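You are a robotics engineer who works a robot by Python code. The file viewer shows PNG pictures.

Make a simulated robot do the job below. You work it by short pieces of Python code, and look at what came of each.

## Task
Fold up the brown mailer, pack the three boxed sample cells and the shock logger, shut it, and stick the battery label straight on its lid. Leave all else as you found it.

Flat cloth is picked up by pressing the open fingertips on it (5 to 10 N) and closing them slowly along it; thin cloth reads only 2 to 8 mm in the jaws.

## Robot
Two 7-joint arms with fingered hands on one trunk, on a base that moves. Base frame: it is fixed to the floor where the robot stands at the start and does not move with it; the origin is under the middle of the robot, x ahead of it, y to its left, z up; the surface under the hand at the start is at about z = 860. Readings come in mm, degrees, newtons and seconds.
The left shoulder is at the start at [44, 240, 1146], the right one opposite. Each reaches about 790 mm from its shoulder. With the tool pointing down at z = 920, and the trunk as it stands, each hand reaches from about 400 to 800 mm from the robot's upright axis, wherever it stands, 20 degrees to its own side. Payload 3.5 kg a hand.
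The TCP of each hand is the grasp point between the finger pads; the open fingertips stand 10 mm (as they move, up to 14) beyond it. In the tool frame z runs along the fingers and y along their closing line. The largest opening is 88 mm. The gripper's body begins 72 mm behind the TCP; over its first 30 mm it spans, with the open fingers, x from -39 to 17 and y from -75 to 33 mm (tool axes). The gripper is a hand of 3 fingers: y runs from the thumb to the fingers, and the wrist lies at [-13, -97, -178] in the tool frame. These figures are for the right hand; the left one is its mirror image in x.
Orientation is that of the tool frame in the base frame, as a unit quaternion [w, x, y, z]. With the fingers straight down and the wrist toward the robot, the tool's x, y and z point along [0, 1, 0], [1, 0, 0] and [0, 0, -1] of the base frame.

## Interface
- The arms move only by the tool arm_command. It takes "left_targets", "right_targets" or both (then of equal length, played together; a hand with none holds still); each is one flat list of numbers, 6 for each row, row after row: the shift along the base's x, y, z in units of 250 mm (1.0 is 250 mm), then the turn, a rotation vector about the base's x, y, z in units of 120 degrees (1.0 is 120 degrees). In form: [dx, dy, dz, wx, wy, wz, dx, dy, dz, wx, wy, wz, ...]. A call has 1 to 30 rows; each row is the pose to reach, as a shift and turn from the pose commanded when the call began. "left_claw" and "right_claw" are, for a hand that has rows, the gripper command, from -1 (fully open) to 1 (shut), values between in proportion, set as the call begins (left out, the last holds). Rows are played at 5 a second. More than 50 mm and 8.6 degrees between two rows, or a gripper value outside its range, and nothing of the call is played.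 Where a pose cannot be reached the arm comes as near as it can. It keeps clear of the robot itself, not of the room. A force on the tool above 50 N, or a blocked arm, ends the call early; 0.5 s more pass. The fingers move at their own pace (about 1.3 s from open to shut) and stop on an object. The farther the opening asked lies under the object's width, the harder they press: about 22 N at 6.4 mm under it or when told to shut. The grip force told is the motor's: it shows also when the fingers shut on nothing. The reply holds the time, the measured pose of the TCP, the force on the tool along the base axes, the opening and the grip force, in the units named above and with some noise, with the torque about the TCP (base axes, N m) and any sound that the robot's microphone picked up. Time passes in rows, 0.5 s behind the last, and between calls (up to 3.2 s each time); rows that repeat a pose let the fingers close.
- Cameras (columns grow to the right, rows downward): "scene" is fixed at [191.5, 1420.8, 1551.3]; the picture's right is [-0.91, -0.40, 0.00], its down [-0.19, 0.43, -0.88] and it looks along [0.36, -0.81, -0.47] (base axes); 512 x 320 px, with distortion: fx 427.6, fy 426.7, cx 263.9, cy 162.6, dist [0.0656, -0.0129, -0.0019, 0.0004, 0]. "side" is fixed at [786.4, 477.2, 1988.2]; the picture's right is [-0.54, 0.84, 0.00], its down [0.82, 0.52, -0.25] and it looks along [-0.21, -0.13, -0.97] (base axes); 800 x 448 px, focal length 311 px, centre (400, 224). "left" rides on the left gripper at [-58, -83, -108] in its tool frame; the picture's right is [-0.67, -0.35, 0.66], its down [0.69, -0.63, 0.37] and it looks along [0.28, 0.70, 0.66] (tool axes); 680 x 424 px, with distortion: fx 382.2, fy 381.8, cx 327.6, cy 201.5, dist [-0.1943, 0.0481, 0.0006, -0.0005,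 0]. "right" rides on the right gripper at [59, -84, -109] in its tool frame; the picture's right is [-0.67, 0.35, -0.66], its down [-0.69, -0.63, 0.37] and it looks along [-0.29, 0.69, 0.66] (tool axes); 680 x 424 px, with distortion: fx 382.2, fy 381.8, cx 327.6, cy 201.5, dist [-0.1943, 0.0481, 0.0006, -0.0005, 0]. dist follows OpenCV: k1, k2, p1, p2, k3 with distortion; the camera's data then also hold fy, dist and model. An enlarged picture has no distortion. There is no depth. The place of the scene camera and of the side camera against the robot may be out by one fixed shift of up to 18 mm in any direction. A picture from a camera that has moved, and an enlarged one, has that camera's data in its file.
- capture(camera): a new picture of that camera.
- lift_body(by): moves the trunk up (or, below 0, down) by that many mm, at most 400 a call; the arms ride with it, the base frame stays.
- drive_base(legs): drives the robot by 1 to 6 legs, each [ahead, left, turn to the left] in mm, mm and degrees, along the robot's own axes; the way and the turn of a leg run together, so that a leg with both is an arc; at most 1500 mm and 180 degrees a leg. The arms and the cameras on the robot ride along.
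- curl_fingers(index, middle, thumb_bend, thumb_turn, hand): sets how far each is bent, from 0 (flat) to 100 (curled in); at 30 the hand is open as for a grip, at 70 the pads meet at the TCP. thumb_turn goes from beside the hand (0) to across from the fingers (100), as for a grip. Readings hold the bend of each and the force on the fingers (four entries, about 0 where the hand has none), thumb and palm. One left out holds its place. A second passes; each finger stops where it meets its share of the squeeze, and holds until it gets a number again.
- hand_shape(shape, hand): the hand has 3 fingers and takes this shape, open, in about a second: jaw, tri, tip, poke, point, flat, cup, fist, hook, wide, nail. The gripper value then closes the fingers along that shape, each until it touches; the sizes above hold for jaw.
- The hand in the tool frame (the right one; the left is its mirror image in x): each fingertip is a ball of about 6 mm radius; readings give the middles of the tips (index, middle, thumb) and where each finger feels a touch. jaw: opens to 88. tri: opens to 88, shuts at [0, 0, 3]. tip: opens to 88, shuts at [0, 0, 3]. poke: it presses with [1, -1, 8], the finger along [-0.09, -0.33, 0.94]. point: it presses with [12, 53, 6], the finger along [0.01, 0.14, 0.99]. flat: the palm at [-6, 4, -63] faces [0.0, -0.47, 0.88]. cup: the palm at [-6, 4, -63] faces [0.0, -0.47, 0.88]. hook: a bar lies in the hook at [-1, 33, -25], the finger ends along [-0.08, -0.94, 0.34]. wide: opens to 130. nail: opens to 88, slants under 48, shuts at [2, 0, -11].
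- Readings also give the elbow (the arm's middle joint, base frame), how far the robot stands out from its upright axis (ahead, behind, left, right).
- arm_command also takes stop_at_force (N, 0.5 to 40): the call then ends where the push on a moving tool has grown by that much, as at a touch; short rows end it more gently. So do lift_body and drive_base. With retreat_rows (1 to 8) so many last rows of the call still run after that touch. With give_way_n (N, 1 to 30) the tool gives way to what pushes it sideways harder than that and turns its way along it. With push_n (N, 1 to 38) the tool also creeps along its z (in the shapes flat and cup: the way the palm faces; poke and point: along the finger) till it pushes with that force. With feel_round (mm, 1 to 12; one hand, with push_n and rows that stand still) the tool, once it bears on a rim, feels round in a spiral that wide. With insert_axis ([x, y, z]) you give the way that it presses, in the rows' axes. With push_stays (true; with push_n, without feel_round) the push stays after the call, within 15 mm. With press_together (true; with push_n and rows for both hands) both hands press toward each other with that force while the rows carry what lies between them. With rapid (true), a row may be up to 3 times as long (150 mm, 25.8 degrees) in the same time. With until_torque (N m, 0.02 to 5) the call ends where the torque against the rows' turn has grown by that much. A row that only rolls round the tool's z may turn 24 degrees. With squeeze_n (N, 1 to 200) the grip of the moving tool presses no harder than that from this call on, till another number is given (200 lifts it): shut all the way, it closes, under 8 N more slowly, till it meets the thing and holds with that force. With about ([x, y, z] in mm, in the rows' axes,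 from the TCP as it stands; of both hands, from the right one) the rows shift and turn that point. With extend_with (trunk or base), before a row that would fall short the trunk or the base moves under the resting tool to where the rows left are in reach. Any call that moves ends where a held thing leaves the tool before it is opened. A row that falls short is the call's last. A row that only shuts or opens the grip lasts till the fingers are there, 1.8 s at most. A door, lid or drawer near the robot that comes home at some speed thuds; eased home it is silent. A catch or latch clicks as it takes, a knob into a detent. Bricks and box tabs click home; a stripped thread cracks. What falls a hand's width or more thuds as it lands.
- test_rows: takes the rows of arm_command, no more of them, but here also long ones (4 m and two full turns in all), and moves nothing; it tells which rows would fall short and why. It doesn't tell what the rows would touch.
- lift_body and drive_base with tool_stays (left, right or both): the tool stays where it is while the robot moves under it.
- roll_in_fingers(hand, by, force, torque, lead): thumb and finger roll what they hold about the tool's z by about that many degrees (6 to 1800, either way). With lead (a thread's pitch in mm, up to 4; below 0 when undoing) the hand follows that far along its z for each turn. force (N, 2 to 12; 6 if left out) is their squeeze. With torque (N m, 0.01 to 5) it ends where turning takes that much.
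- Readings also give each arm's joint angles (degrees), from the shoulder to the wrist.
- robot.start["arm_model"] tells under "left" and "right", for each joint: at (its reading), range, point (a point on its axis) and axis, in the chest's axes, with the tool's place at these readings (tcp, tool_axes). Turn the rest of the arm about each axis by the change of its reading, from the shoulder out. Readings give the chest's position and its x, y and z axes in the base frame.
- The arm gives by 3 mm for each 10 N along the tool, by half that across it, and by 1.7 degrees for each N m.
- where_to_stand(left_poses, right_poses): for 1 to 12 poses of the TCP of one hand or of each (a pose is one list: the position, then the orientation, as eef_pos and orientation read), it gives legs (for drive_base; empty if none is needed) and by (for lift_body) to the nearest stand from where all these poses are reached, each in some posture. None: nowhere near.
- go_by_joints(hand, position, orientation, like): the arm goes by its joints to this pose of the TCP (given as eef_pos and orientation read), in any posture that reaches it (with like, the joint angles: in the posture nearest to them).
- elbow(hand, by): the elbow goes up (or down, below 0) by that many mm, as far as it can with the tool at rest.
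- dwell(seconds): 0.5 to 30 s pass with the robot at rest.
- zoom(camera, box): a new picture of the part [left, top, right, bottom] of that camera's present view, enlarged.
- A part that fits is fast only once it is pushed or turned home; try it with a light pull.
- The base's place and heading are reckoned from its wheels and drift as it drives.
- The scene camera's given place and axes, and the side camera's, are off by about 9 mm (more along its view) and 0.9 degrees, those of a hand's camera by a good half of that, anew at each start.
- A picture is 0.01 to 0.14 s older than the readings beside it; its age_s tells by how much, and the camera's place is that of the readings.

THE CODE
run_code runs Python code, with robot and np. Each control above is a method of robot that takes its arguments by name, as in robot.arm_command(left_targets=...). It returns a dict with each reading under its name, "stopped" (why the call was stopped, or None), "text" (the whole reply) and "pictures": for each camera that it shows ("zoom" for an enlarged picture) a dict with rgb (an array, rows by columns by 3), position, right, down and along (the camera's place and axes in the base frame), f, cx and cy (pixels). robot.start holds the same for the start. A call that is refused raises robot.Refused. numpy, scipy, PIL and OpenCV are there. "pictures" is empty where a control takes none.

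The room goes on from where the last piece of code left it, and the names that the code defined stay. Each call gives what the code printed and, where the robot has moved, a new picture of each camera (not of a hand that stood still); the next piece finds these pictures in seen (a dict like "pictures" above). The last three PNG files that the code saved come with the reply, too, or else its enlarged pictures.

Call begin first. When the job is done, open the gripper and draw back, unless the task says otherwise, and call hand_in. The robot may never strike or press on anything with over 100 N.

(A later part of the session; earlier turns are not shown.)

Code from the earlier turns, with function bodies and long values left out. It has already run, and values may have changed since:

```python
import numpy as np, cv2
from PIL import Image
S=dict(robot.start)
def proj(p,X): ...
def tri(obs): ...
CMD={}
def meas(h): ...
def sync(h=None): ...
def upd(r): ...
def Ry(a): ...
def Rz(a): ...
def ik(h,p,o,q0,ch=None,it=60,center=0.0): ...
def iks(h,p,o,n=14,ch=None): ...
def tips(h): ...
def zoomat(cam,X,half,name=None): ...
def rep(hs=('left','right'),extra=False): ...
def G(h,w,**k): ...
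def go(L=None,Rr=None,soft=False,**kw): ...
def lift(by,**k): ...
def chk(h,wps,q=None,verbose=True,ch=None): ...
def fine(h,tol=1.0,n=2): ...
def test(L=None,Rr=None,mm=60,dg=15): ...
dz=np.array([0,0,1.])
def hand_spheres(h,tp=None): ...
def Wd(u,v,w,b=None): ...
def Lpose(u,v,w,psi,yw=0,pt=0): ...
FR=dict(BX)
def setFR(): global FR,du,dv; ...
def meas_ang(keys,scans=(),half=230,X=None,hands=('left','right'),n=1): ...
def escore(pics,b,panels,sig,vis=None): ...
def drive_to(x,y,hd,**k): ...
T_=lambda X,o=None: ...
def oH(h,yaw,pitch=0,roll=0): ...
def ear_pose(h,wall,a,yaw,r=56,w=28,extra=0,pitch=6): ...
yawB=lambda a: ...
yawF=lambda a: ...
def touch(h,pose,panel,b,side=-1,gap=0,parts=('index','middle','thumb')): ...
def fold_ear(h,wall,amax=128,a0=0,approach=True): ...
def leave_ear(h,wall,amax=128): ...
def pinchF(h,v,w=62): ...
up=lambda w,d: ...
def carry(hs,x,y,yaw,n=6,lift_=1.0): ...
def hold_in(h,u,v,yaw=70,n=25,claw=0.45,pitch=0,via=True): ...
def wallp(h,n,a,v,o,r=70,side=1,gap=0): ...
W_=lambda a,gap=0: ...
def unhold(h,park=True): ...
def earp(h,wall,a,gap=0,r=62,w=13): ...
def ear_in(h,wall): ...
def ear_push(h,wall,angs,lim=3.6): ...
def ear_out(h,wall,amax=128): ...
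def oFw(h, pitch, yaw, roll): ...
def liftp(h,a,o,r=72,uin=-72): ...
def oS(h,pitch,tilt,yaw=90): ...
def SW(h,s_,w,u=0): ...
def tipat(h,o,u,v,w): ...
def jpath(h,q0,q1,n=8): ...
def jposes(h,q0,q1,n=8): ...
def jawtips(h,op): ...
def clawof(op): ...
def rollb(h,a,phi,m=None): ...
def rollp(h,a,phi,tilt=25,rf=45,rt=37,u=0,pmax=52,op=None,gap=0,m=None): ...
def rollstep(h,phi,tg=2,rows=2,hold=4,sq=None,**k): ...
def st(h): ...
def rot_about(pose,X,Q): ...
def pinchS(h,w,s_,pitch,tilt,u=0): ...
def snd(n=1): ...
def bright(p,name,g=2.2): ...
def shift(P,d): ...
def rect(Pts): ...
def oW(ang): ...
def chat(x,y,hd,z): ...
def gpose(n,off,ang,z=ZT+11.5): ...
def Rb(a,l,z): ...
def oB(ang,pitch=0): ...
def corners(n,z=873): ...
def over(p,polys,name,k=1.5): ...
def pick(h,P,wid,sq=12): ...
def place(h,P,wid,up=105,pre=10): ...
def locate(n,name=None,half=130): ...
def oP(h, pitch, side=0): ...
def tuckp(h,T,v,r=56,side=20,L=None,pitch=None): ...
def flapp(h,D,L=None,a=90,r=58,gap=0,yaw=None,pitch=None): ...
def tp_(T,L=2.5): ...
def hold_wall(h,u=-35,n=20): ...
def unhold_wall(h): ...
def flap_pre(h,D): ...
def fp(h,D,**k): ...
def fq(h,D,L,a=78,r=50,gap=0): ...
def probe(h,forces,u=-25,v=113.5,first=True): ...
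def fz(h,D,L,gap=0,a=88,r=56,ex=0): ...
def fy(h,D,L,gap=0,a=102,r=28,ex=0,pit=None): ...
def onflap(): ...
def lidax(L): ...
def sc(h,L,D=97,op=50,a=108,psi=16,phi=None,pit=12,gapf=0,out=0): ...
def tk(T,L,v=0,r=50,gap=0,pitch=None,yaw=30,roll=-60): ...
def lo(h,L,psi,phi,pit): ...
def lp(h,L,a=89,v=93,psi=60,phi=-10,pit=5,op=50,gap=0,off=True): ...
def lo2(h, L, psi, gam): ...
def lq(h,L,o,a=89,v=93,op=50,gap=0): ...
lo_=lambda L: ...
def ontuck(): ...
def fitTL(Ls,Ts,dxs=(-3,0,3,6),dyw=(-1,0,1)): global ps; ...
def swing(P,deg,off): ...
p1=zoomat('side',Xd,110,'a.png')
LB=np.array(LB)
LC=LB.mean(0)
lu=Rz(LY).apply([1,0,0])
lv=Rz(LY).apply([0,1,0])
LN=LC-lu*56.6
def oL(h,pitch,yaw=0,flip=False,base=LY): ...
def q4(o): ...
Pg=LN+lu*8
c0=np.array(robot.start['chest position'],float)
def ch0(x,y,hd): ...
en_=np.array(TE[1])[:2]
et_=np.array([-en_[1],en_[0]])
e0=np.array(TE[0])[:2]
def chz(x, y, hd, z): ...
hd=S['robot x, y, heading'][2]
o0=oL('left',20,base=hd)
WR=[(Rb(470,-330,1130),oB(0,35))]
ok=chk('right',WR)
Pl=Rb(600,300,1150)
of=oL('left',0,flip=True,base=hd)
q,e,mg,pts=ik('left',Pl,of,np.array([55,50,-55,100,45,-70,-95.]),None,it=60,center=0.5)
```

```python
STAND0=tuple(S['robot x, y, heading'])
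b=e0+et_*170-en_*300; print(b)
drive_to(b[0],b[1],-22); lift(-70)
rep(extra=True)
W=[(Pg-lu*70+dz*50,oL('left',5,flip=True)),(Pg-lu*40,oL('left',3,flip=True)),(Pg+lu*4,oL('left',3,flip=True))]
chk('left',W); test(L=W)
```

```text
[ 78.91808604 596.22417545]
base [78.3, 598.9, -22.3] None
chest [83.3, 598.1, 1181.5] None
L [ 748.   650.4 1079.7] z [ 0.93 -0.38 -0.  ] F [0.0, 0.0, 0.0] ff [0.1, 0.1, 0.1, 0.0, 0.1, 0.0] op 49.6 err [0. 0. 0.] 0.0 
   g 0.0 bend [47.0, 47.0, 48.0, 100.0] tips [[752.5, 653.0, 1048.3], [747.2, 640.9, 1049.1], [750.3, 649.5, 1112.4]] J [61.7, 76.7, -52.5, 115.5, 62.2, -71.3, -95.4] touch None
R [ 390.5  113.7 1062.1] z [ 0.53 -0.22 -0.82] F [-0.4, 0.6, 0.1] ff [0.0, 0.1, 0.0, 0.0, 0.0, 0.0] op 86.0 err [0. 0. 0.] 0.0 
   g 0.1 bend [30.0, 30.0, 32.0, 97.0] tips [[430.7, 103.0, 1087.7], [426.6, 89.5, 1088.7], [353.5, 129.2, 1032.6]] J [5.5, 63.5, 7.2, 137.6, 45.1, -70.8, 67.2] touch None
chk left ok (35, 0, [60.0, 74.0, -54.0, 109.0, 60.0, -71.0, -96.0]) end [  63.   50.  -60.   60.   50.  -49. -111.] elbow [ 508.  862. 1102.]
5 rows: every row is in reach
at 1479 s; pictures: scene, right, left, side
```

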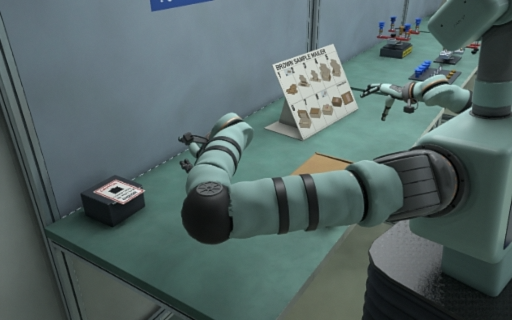

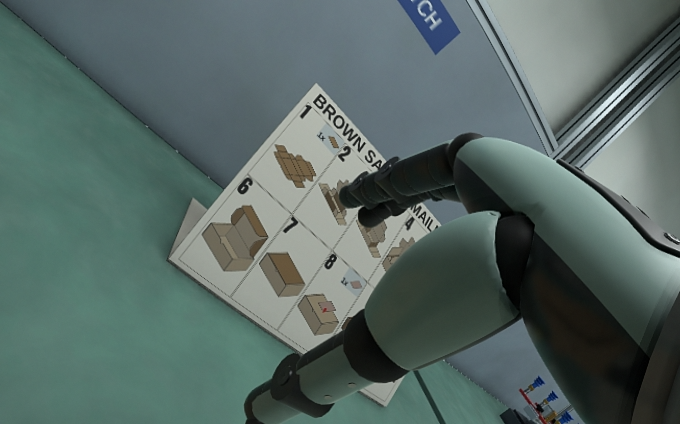

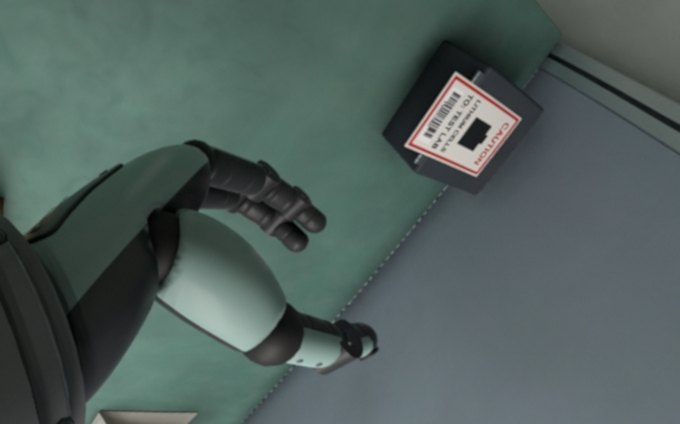

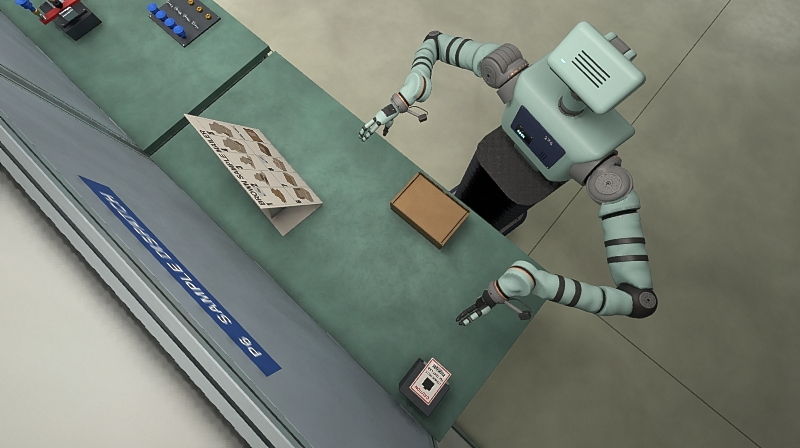

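```python
oG=oL('left',3,flip=True)
G('left',[(LN-lu*75+dz*50,oG),(LN-lu*40,oG)],mm=25,dg=6,lc=clawof(26),hold=2); fine('left'); rep(['left'],extra=True)
def look3(X,half=90):
    ps=[zoomat('side',X,half),zoomat('scene',X,half),zoomat('left',X,half*0.9)]
    return ps
def mosaic(ps,name,polys=(),pts=()):
    ims=[]
    for p in ps:
        im=np.ascontiguousarray(np.asarray(p['rgb']).astype(np.uint8)).copy(); k=448/im.shape[0]; im=cv2.resize(im,None,fx=k,fy=k,interpolation=cv2.INTER_CUBIC)
        for P in polys:
            for a,b in zip(P,np.roll(P,-1,0)):
                for X in np.linspace(a,b,max(3,int(np.linalg.norm(a-b)/4))):
                    u,v=(proj(p,X)[0]+.5)*k-.5
                    if abs(u)<2000 and abs(v)<2000: cv2.circle(im,(int(u*16),int(v*16)),16,(0,255,255),-1,cv2.LINE_AA,4)
        for X in pts:
            u,v=(proj(p,X)[0]+.5)*k-.5
            if abs(u)<2000 and abs(v)<2000: cv2.circle(im,(int(u*16),int(v*16)),int(16*6*k*p['f']/((X-p['position'])@p['along'])),(255,0,0),1,cv2.LINE_AA,4)
        ims.append(im)
    rows=[np.hstack(ims[i:i+2]) for i in range(0,len(ims),2)]; W=max(r.shape[1] for r in rows)
    Image.fromarray(np.vstack([np.pad(r,((0,0),(0,W-r.shape[1]),(0,0))) for r in rows])).save(name)
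pq=look3(LN); mosaic(pq,'a.png',[LB],tips('left'))
```

```text
L [851.5 687.5 938.4] z [ 0.99 -0.15 -0.05] F [0.44, 0.03, 0.05] ff [0.0, 0.0, 0.0, 0.1, 0.1, 0.0] op 24.9 err [-0.5  2.7  0.6] 0.2 
L [852.5 685.  937.7] z [ 0.99 -0.15 -0.05] F [-0.03, 0.15, -0.09] ff [0.0, 0.0, 0.1, 0.0, 0.0, 0.0] op 24.5 err [ 0.5  0.2 -0.1] 0.4 
L [852.5 685.  937.7] z [ 0.99 -0.15 -0.05] F [-0.03, 0.15, -0.09] ff [0.0, 0.0, 0.1, 0.0, 0.0, 0.0] op 24.5 err [ 0.5  0.2 -0.1] 0.4 
   g 0.1 bend [59.0, 58.0, 59.0, 100.0] tips [[855.2, 689.2, 919.0], [853.9, 676.1, 918.8], [856.2, 684.1, 957.7]] J [57.4, 58.4, -58.7, 80.8, 46.4, -58.4, -97.6] touch None
at 1483 s; pictures: scene, left, side, a.png
```

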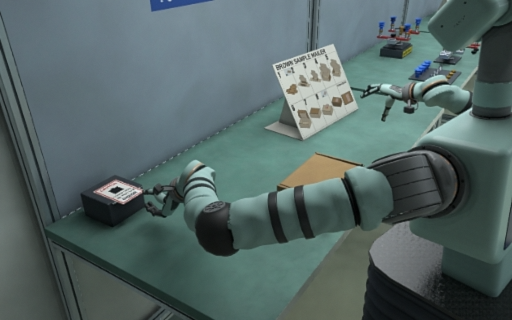

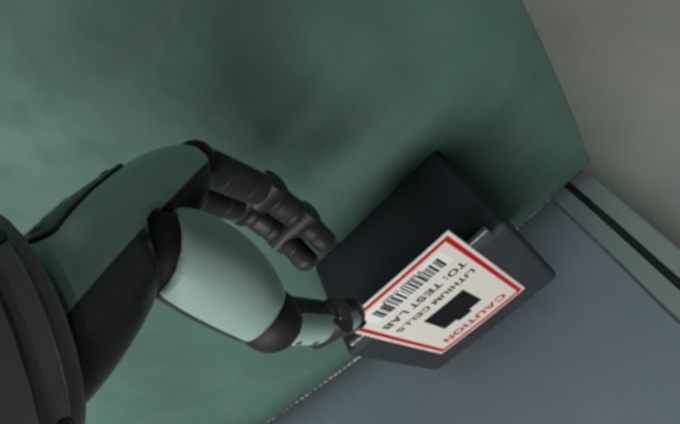

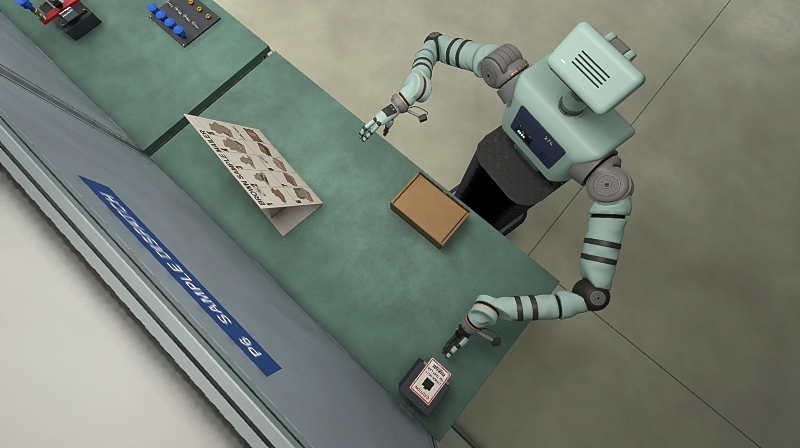

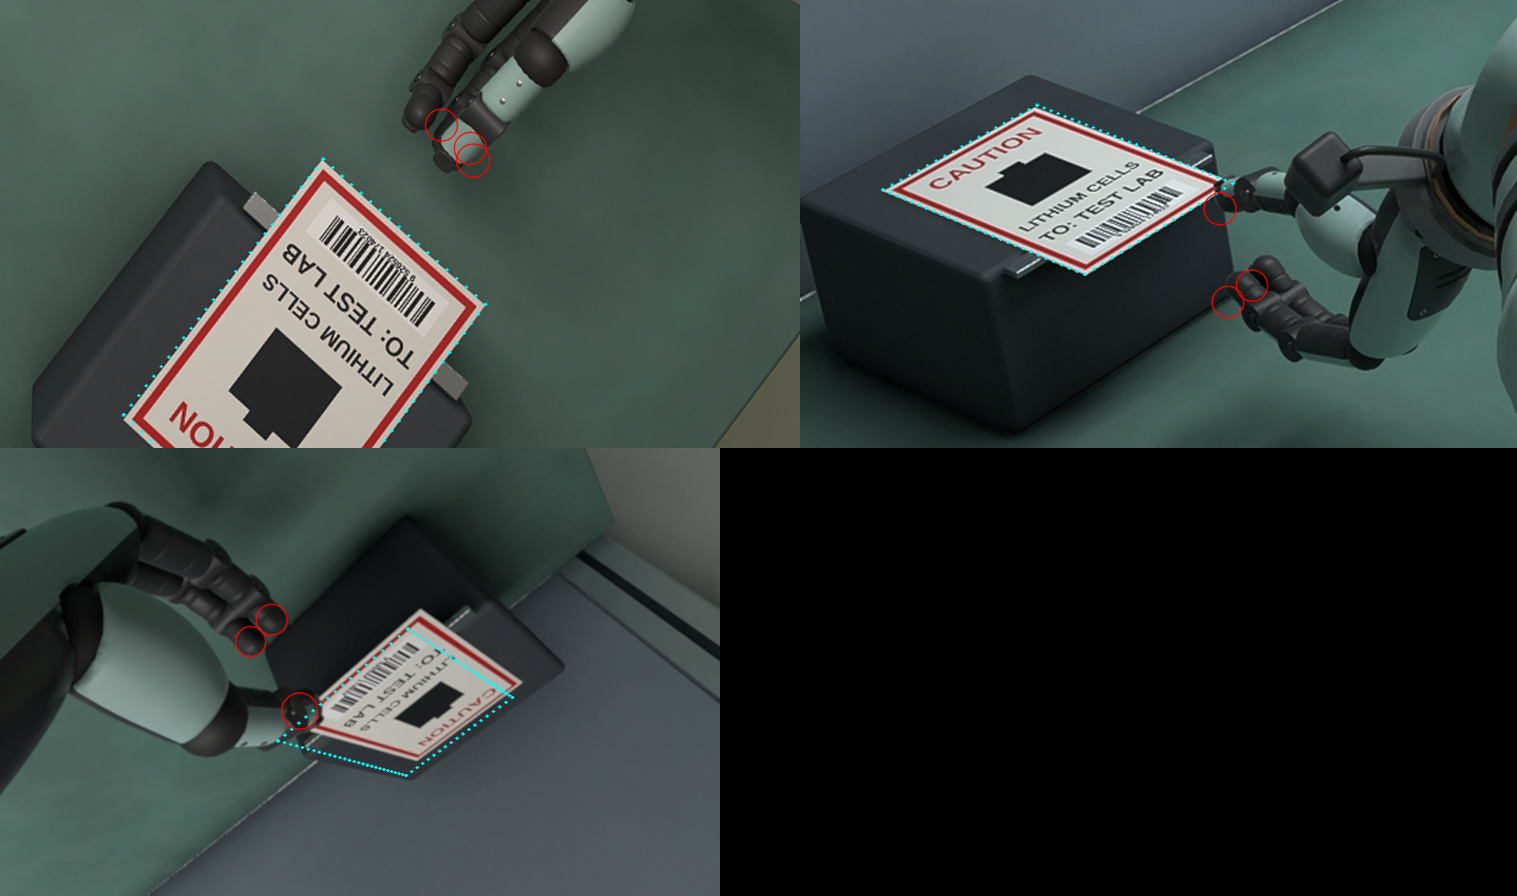

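```python
def un(p,u,v): k=448/p['rgb'].shape[0]; return ((u+.5)/k-.5,(v+.5)/k-.5)
Xm,e=tri([(pq[0],*un(pq[0],419,109)),(pq[1],*un(pq[1],467,271))]); print('middle',Xm.round(1),e,'off',(tips('left')[1]-Xm).round(1))
from scipy.optimize import least_squares
obs=[(1,un(pq[2],421,609-448)),(2,un(pq[2],522,682-448)),(3,un(pq[2],415,761-448))]
for zfix in (0,None):
    def f(x):
        d=np.array([x[0],x[1],x[2] if zfix is None else 0]); return np.concatenate([proj(pq[2],LB[i]+d)[0]-np.array(uv) for i,uv in obs])
    s_=least_squares(f,[0,0,0]); print(s_.x.round(1),s_.fun.round(1))
pz=zoomat('side',tips('left').mean(0),40); pz2=zoomat('scene',tips('left').mean(0),50); pz3=zoomat('left',LC-lu*15,60)
OFF2=tips('left')[1]-Xm
mosaic([pz,pz2],'a.png',[],tips('left')-OFF2); mosaic([pz3],'b.png',[LB+OFF2])
```

```text
middle [853.7 666.4 919.3] [0.2, 0.2] off [ 0.3  9.7 -0.6]
[-3.6 10.6  0. ] [-0.3 -1.9  1.9  1.4 -0.6  3.3]
[ 2.9  8.5 -3.8] [ 0.4 -0.4 -0.5  0.3 -0.   0.2]
at 1483 s; pictures: a.png, b.png
```

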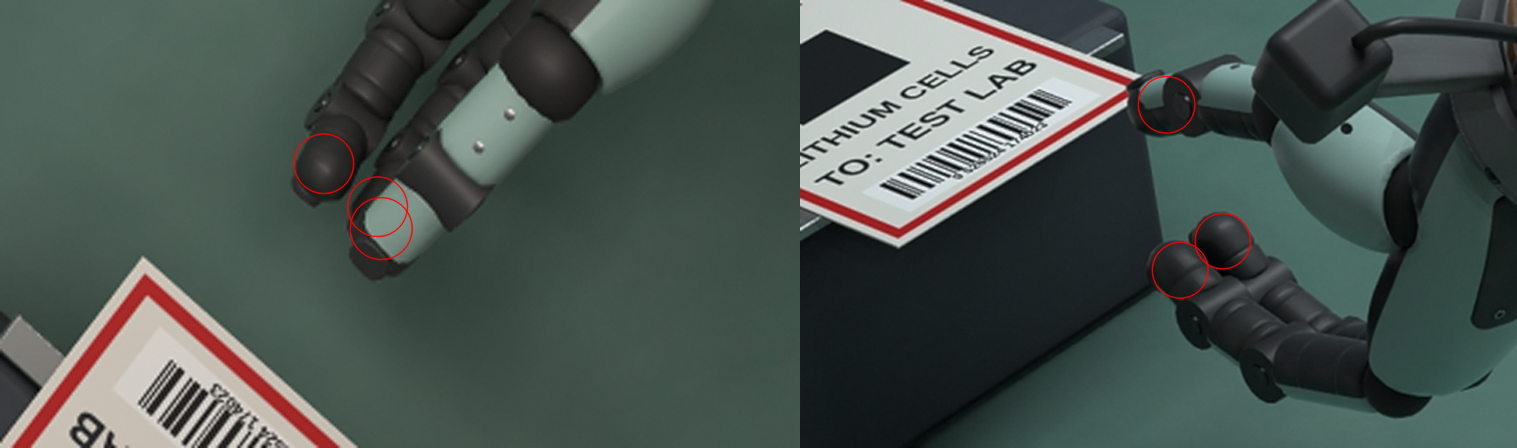

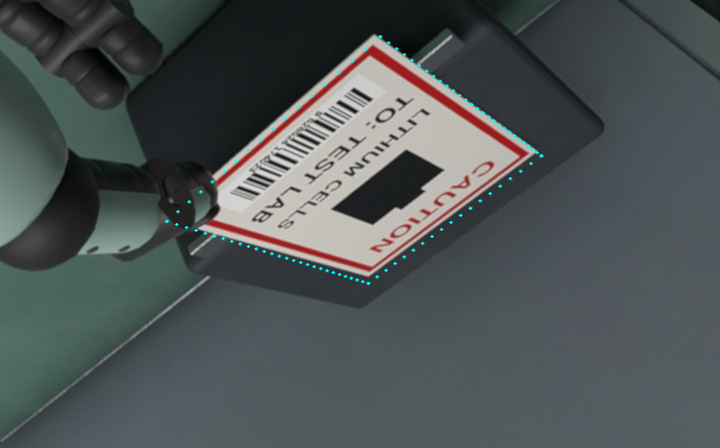

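```python
OFF2=np.array([0.5,9.5,-1.2])
oG=oL('left',2,flip=True)
G('left',(LN+OFF2-lu*20,oG),mm=10,hold=2,quiet=True); fine('left')
G('left',(LN+OFF2+lu*7,oG),mm=5,hold=2,stop_at_force=3); fine('left',tol=0.8)
print(((tips('left')-OFF2-LN)@np.array([lu,lv,dz]).T).round(1))
pq=look3(LN,60); mosaic(pq,'a.png',[],tips('left')-OFF2)
```

```text
L [871.2 693.4 936.7] z [ 0.99 -0.15 -0.04] F [0.16, -0.15, -0.15] ff [0.0, 0.1, 0.1, 0.0, 0.0, 0.0] op 24.5 err [-1.   2.1  0.1] 0.1 
L [899.8 688.6 936.8] z [ 0.99 -0.15 -0.04] F [0.23, -0.05, 0.03] ff [0.0, 0.1, 0.0, 0.0, 0.0, 0.0] op 24.5 err [0.9 1.3 0.2] 0.1 
L [896.8 687.6 934.9] z [ 0.99 -0.15 -0.04] F [0.28, -0.07, -0.32] ff [0.1, 0.0, 0.0, 0.0, 0.0, 0.0] op 24.5 err [-2.1  0.3 -1.7] 0.3 
[[  7.1   4.7 -20.3]
 [  7.9  -8.5 -20.6]
 [  8.4  -0.4  18.4]]
at 1489 s; pictures: scene, left, side, a.png
```

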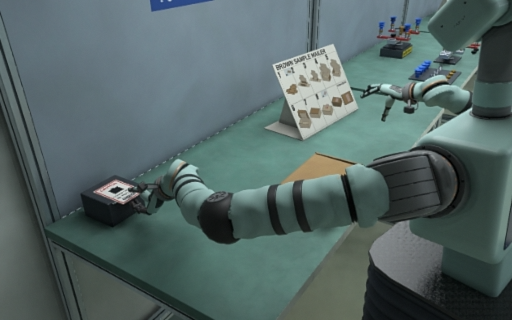

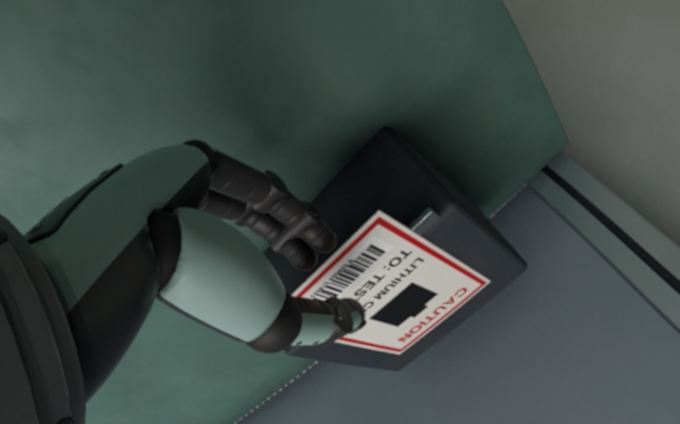

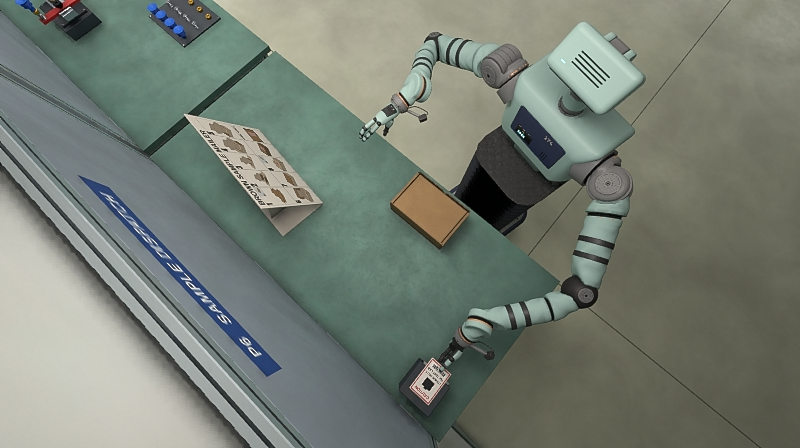

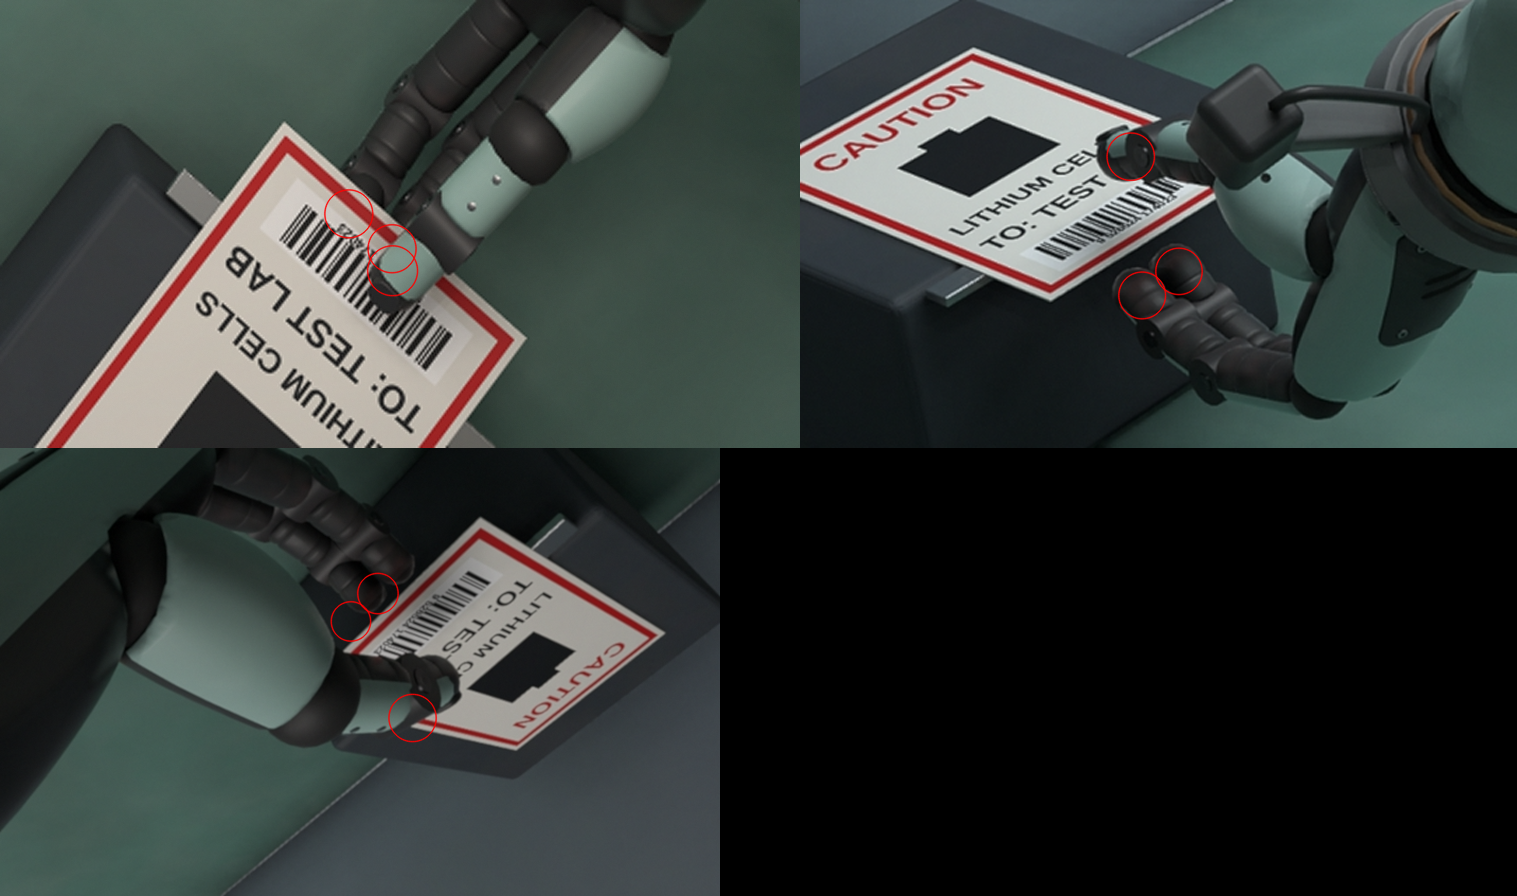

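```python
sync('left'); G('left',shift(CMD['left'],lu*2.5+dz*1.2),mm=2,hold=2)
print(((tips('left')-OFF2-LN)@np.array([lu,lv,dz]).T).round(1))
G('left',(None,None),hold=3,lc=clawof(8),squeeze_n=10,soft=True)
G('left',(None,None),hold=6,lc=1,squeeze_n=10,soft=True); rep(['left'],extra=True)
print(((tips('left')-OFF2-LN)@np.array([lu,lv,dz]).T).round(1))
pq=look3(LN+lu*30,80); mosaic(pq,'a.png',[LB]); snd(2)
```

```text
L [898.5 686.2 938.3] z [ 0.99 -0.15 -0.04] F [0.3, 0.29, 0.25] ff [0.1, 0.0, 0.0, 0.0, 0.0, 0.0] op 24.5 err [-0.8 -1.   2.2] 0.1 
[[  9.    3.5 -16.9]
 [  9.8  -9.7 -17.2]
 [ 10.2  -1.5  21.8]]
L [898.4 686.2 938.3] z [ 0.99 -0.15 -0.04] F [0.02, 0.03, -0.01] ff [0.0, 0.0, 0.0, 0.1, 0.0, 0.0] op 7.7 err [-0.9 -1.   2.2] 0.2 
L [898.5 686.2 938.2] z [ 0.99 -0.15 -0.04] F [-0.11, 0.04, -0.19] ff [6.9, 3.0, 0.0, 0.0, 9.8, 0.0] op 0.0 err [-0.8 -1.   2.1] 0.2 
L [898.5 686.2 938.2] z [ 0.99 -0.15 -0.04] F [-0.11, 0.04, -0.19] ff [6.9, 3.0, 0.0, 0.0, 9.8, 0.0] op 0.0 err [-0.8 -1.   2.1] 0.2 
   g 10.4 bend [70.0, 71.0, 70.0, 100.0] tips [[903.0, 690.0, 935.1], [899.4, 676.8, 934.4], [902.3, 685.9, 942.7]] J [61.7, 53.3, -60.3, 65.4, 48.4, -49.5, -107.9] touch [[-4.3, -1.3, 3.5], [9.9, -0.4, 2.9], [-0.2, -0.9, 2.4]]
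[[ 10.6   3.3  -1.4]
 [  9.1 -10.3  -2.2]
 [ 10.5  -0.9   6.1]]
at 1493 s; pictures: scene, left, side, a.png
```

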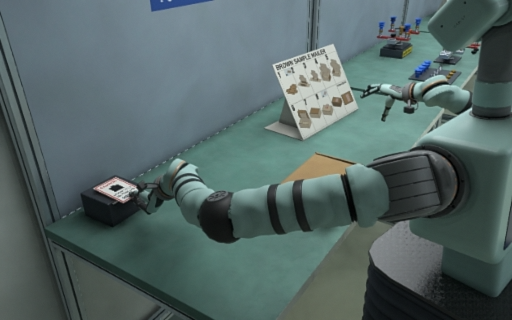

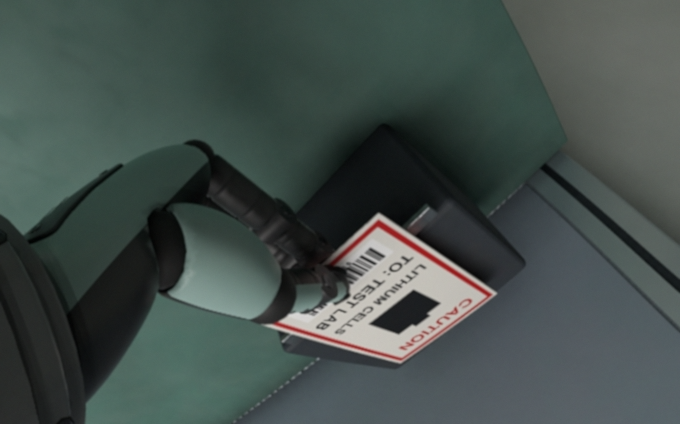

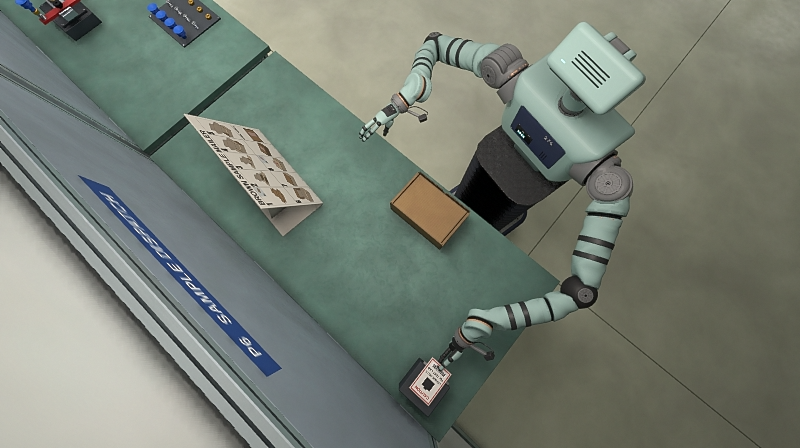

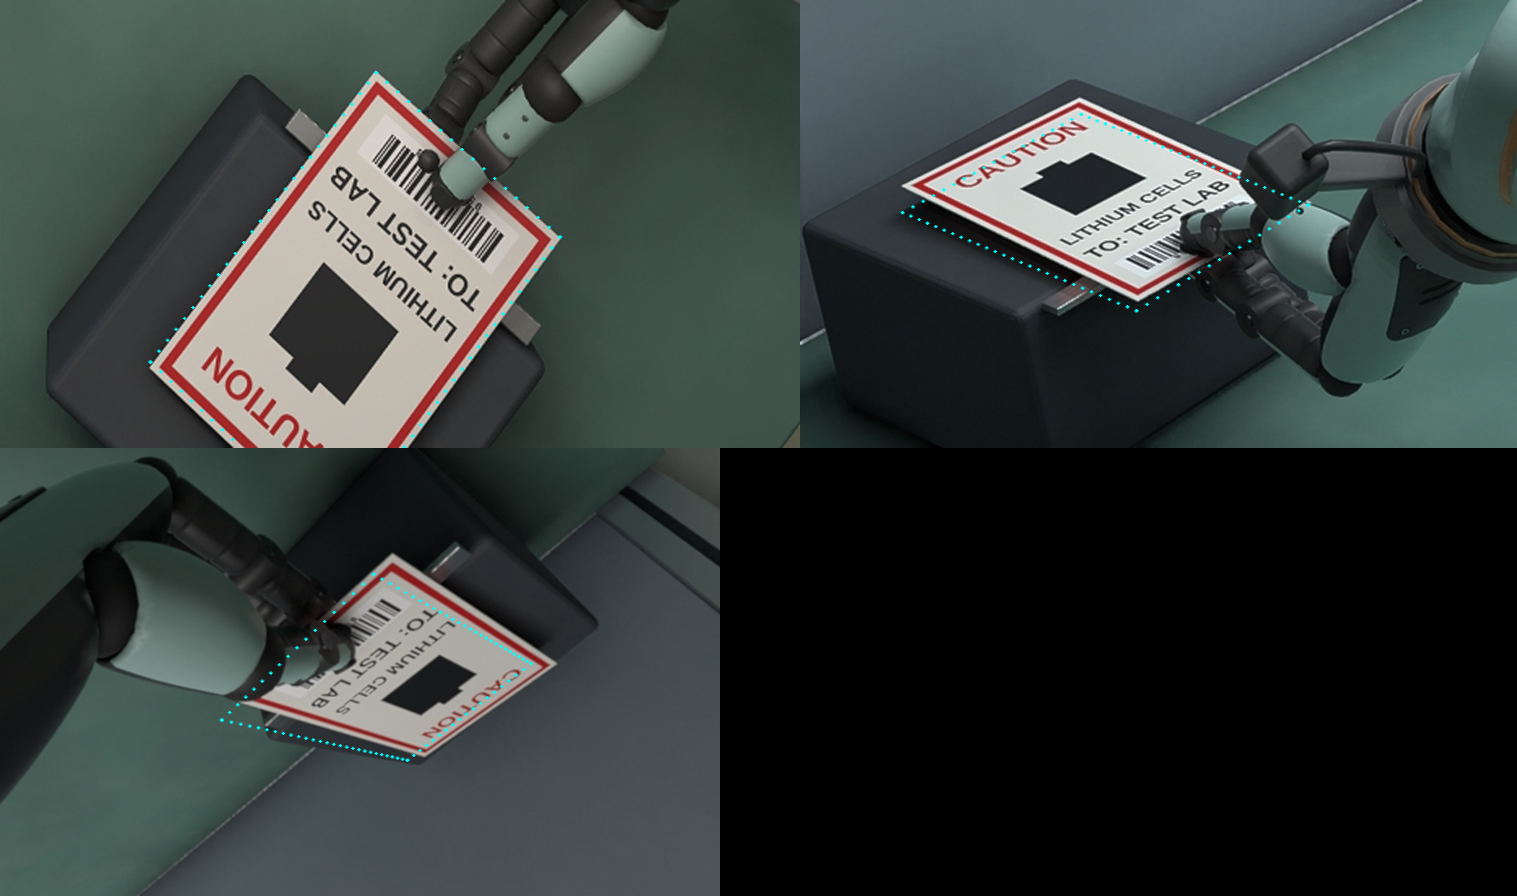

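```python
G('left',(None,None),hold=3,squeeze_n=7,soft=True); rep(['left'],extra=True)
P=CMD['left']
G('left',[shift(P,dz*10-lu*3),shift(P,dz*30-lu*20)],mm=5,hold=2,soft=True); rep(['left'],extra=True)
pq=look3(LN+lu*20+dz*25,90); mosaic(pq,'a.png'); snd(2)
```

```text
L [898.4 686.2 938.2] z [ 0.99 -0.15 -0.04] F [0.12, 0.1, 0.11] ff [5.3, 2.5, 0.0, 0.1, 7.7, 0.0] op 0.0 err [-0.9 -1.   2.1] 0.0 
L [898.4 686.2 938.2] z [ 0.99 -0.15 -0.04] F [0.12, 0.1, 0.11] ff [5.3, 2.5, 0.0, 0.1, 7.7, 0.0] op 0.0 err [-0.9 -1.   2.1] 0.0 
   g 6.8 bend [70.0, 70.0, 70.0, 100.0] tips [[902.8, 690.2, 935.7], [901.2, 675.7, 933.7], [900.7, 685.6, 942.8]] J [61.7, 53.3, -60.3, 65.4, 48.4, -49.5, -107.9] touch [[-5.3, -0.6, 2.9], [9.6, -0.2, 2.7], [-0.6, -1.8, 3.2]]
L [880.4 690.6 969. ] z [ 0.99 -0.16 -0.04] F [0.64, 0.0, -0.05] ff [5.0, 2.2, 0.0, 0.1, 7.3, 0.1] op 0.0 err [0.9 0.4 2.9] 0.2 
L [880.4 690.6 969. ] z [ 0.99 -0.16 -0.04] F [0.64, 0.0, -0.05] ff [5.0, 2.2, 0.0, 0.1, 7.3, 0.1] op 0.0 err [0.9 0.4 2.9] 0.2 
   g 7.1 bend [70.0, 70.0, 70.0, 100.0] tips [[883.2, 694.5, 966.2], [880.8, 679.7, 964.0], [882.7, 690.0, 973.6]] J [61.6, 58.6, -59.0, 75.5, 51.0, -56.2, -103.9] touch [[-4.7, -0.2, 3.6], [10.2, 0.2, 2.3], [-0.3, -0.6, 3.2]]
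at 1496 s; pictures: scene, left, side, a.png
```

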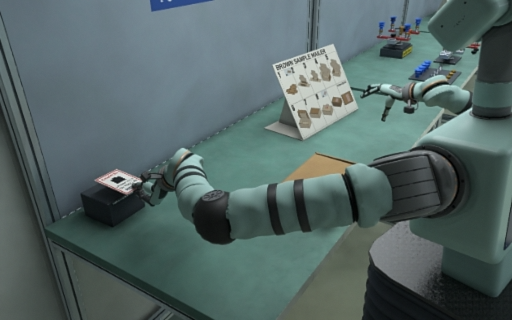

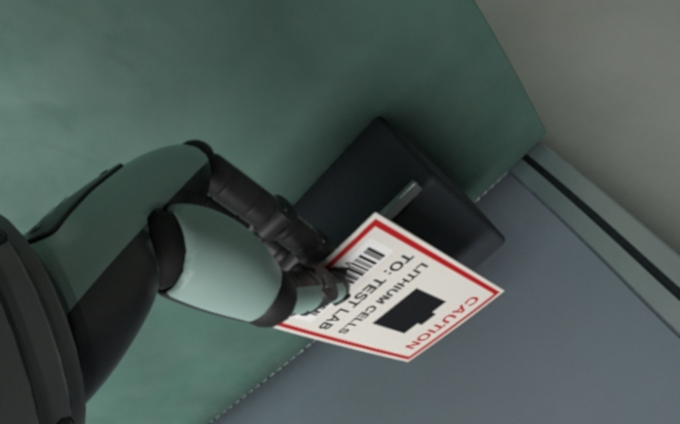

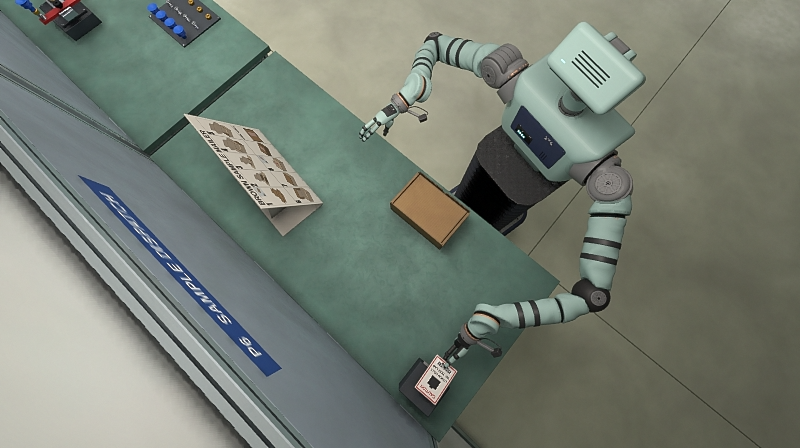

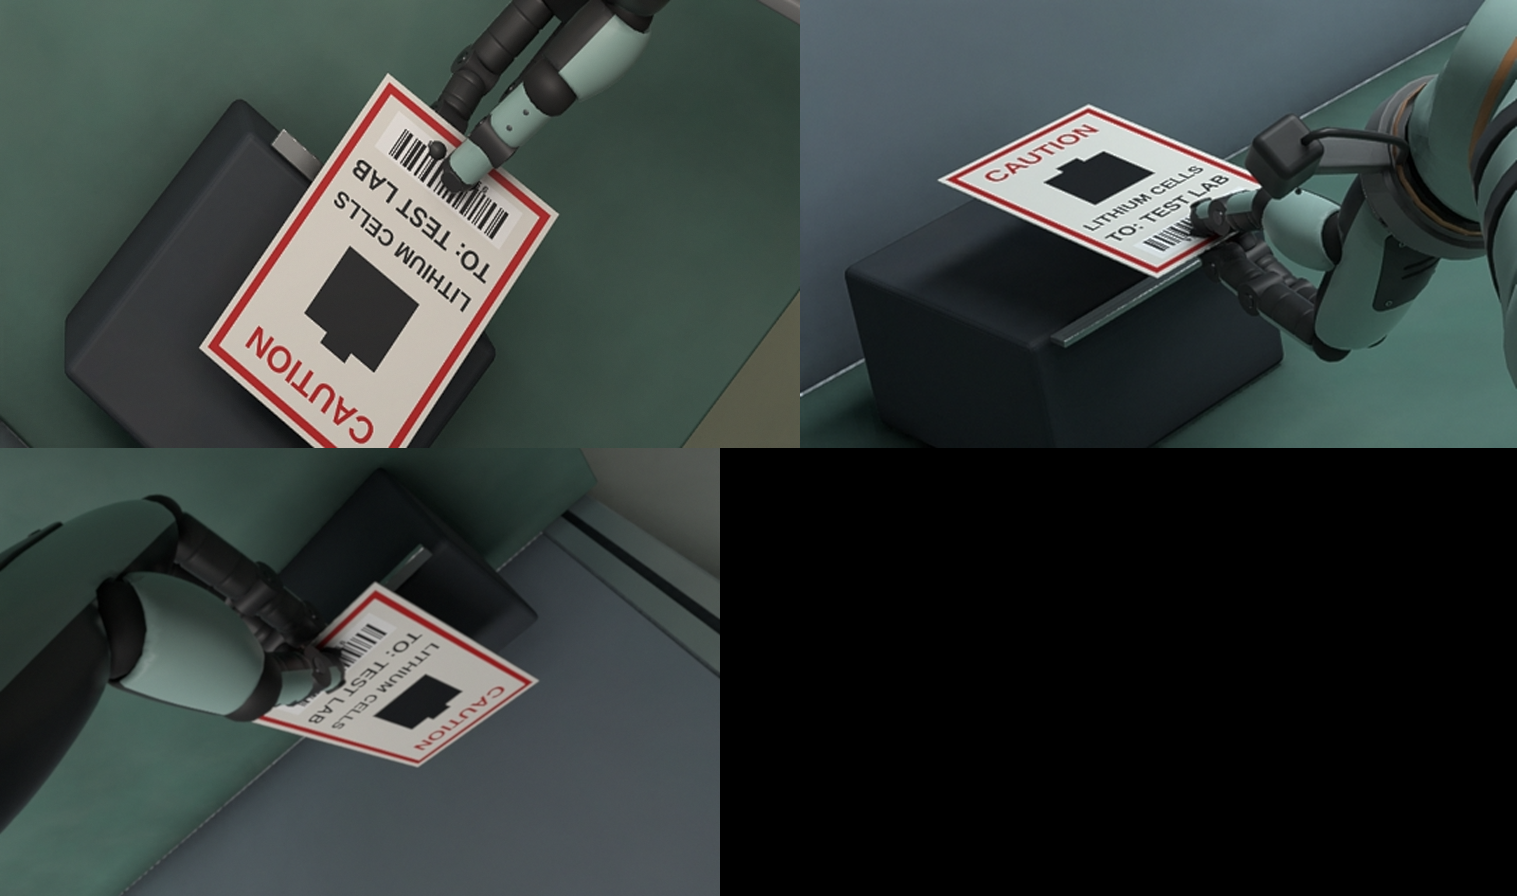

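```python
P=CMD['left']
W=[shift(P,dz*50-lu*50),(Rb(690,300,1070),oL('left',6,flip=True,base=-16))]
chk('left',W)
G('left',W,mm=14,dg=4,hold=1,soft=True); rep(['left'],extra=True)
lift(70)
b=e0+et_*(-20)-en_*430; print(b)
drive_to(b[0],b[1],-9.5); rep(extra=True)
```

```text
chk left ok (50, 0, [60.0, 68.0, -56.0, 94.0, 55.0, -68.0, -95.0]) end [  71.   60.  -56.   88.   69.  -75. -104.] elbow [ 514.  891. 1166.]
L [ 830.6  613.1 1072.5] z [ 0.96 -0.28 -0.1 ] F [-0.1, -0.6, 0.8] ff [4.6, 2.5, 0.0, 0.0, 7.0, 0.1] op 0.0 err [ 0.1 -1.5  2.5] 0.4 
L [ 830.6  613.1 1072.5] z [ 0.96 -0.28 -0.1 ] F [-0.1, -0.6, 0.8] ff [4.6, 2.5, 0.0, 0.0, 7.0, 0.1] op 0.0 err [ 0.1 -1.5  2.5] 0.4 
   g 6.9 bend [70.0, 71.0, 70.0, 100.0] tips [[835.5, 616.5, 1068.9], [830.7, 603.8, 1067.8], [833.1, 612.2, 1077.0]] J [72.3, 60.9, -56.7, 88.7, 69.2, -74.9, -103.7] touch [[-4.9, -1.2, 2.4], [9.2, 0.4, 3.4], [0.0, -1.2, 2.8]]
chest [68.0, 605.0, 1252.3] None
[-80.65808727 430.28609992]
base [-81.1, 423.7, -9.2] None
L [ 648.4  604.  1142. ] z [ 0.99 -0.06 -0.1 ] F [-0.1, 0.7, 0.2] ff [4.8, 2.6, 0.0, 0.0, 7.4, 0.1] op 0.0 err [0. 0. 0.] 0.0 
   g 6.8 bend [69.0, 71.0, 70.0, 100.0] tips [[652.4, 608.3, 1138.4], [649.3, 594.6, 1139.1], [651.6, 605.2, 1147.8]] J [70.2, 56.9, -57.2, 82.8, 68.7, -72.9, -107.3] touch None
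R [ 329.8   18.  1131.1] z [ 0.56 -0.09 -0.82] F [0.3, 0.7, 0.0] ff [0.0, 0.0, 0.0, 0.1, 0.0, 0.0] op 86.0 err [0. 0. 0.] 0.0 
   g 0.1 bend [30.0, 30.0, 32.0, 97.0] tips [[371.4, 16.5, 1156.7], [370.4, 2.4, 1157.6], [290.3, 24.9, 1101.7]] J [7.5, 58.1, 4.3, 134.2, 45.5, -72.4, 62.1] touch None
at 1504 s; pictures: scene, right, left, side
```

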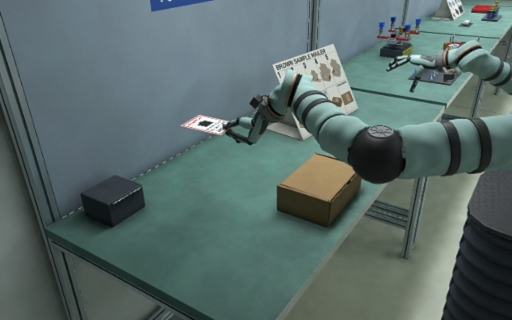

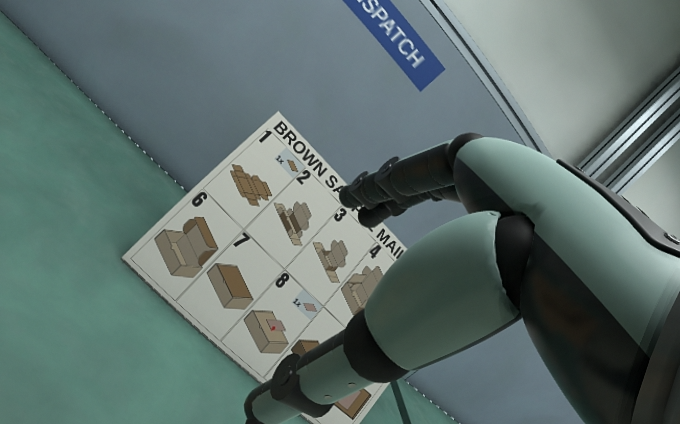

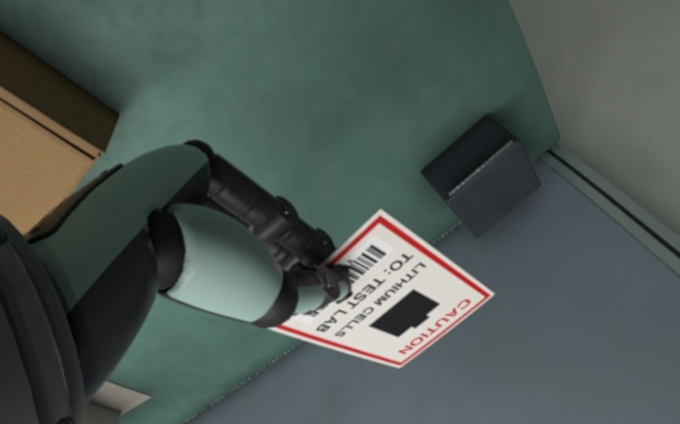

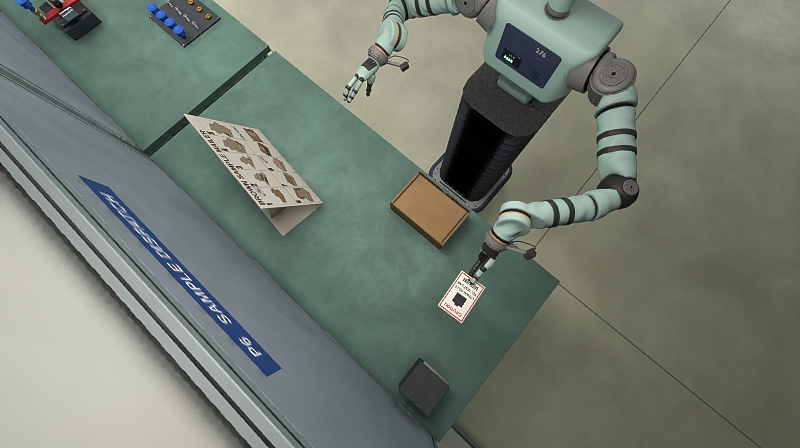

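```python
from scipy.ndimage import map_coordinates, gaussian_filter
from scipy.optimize import minimize
def redmap(p):
    im=np.asarray(p['rgb']).astype(float); r,g,b_=im[...,0],im[...,1],im[...,2]
    return np.clip((r-np.maximum(g,b_))/(r+20)-0.38,0,None)*((g-b_)<0.12*r+6)
Rm0=redmap(p1)
for ax,other,nm,rng_ in ((lu,lv,'u',np.arange(-60,60,0.25)),(lv,lu,'v',np.arange(-42,42,0.25))):
    prof=np.zeros(len(rng_))
    for o_ in (np.linspace(-28,28,15) if nm=='u' else np.linspace(-45,20,15)):
        uv=proj(p1,LC+rng_[:,None]*ax+o_*other); prof+=map_coordinates(Rm0,[uv[:,1],uv[:,0]],order=1)
    m=prof>0.5*prof.max(); e=np.flatnonzero(np.diff(m.astype(int))); print(nm,rng_[e])
pq=look3(meas('left')[0]+[50,0,0],90); pq.append(zoomat('scene',Wd(0,0,60),130)); mosaic(pq,'a.png')
```

```text
u [-54.   -51.75  52.75  55.  ]
v [-35.5  -33.25  33.25  35.5 ]
at 1504 s; pictures: a.png
```

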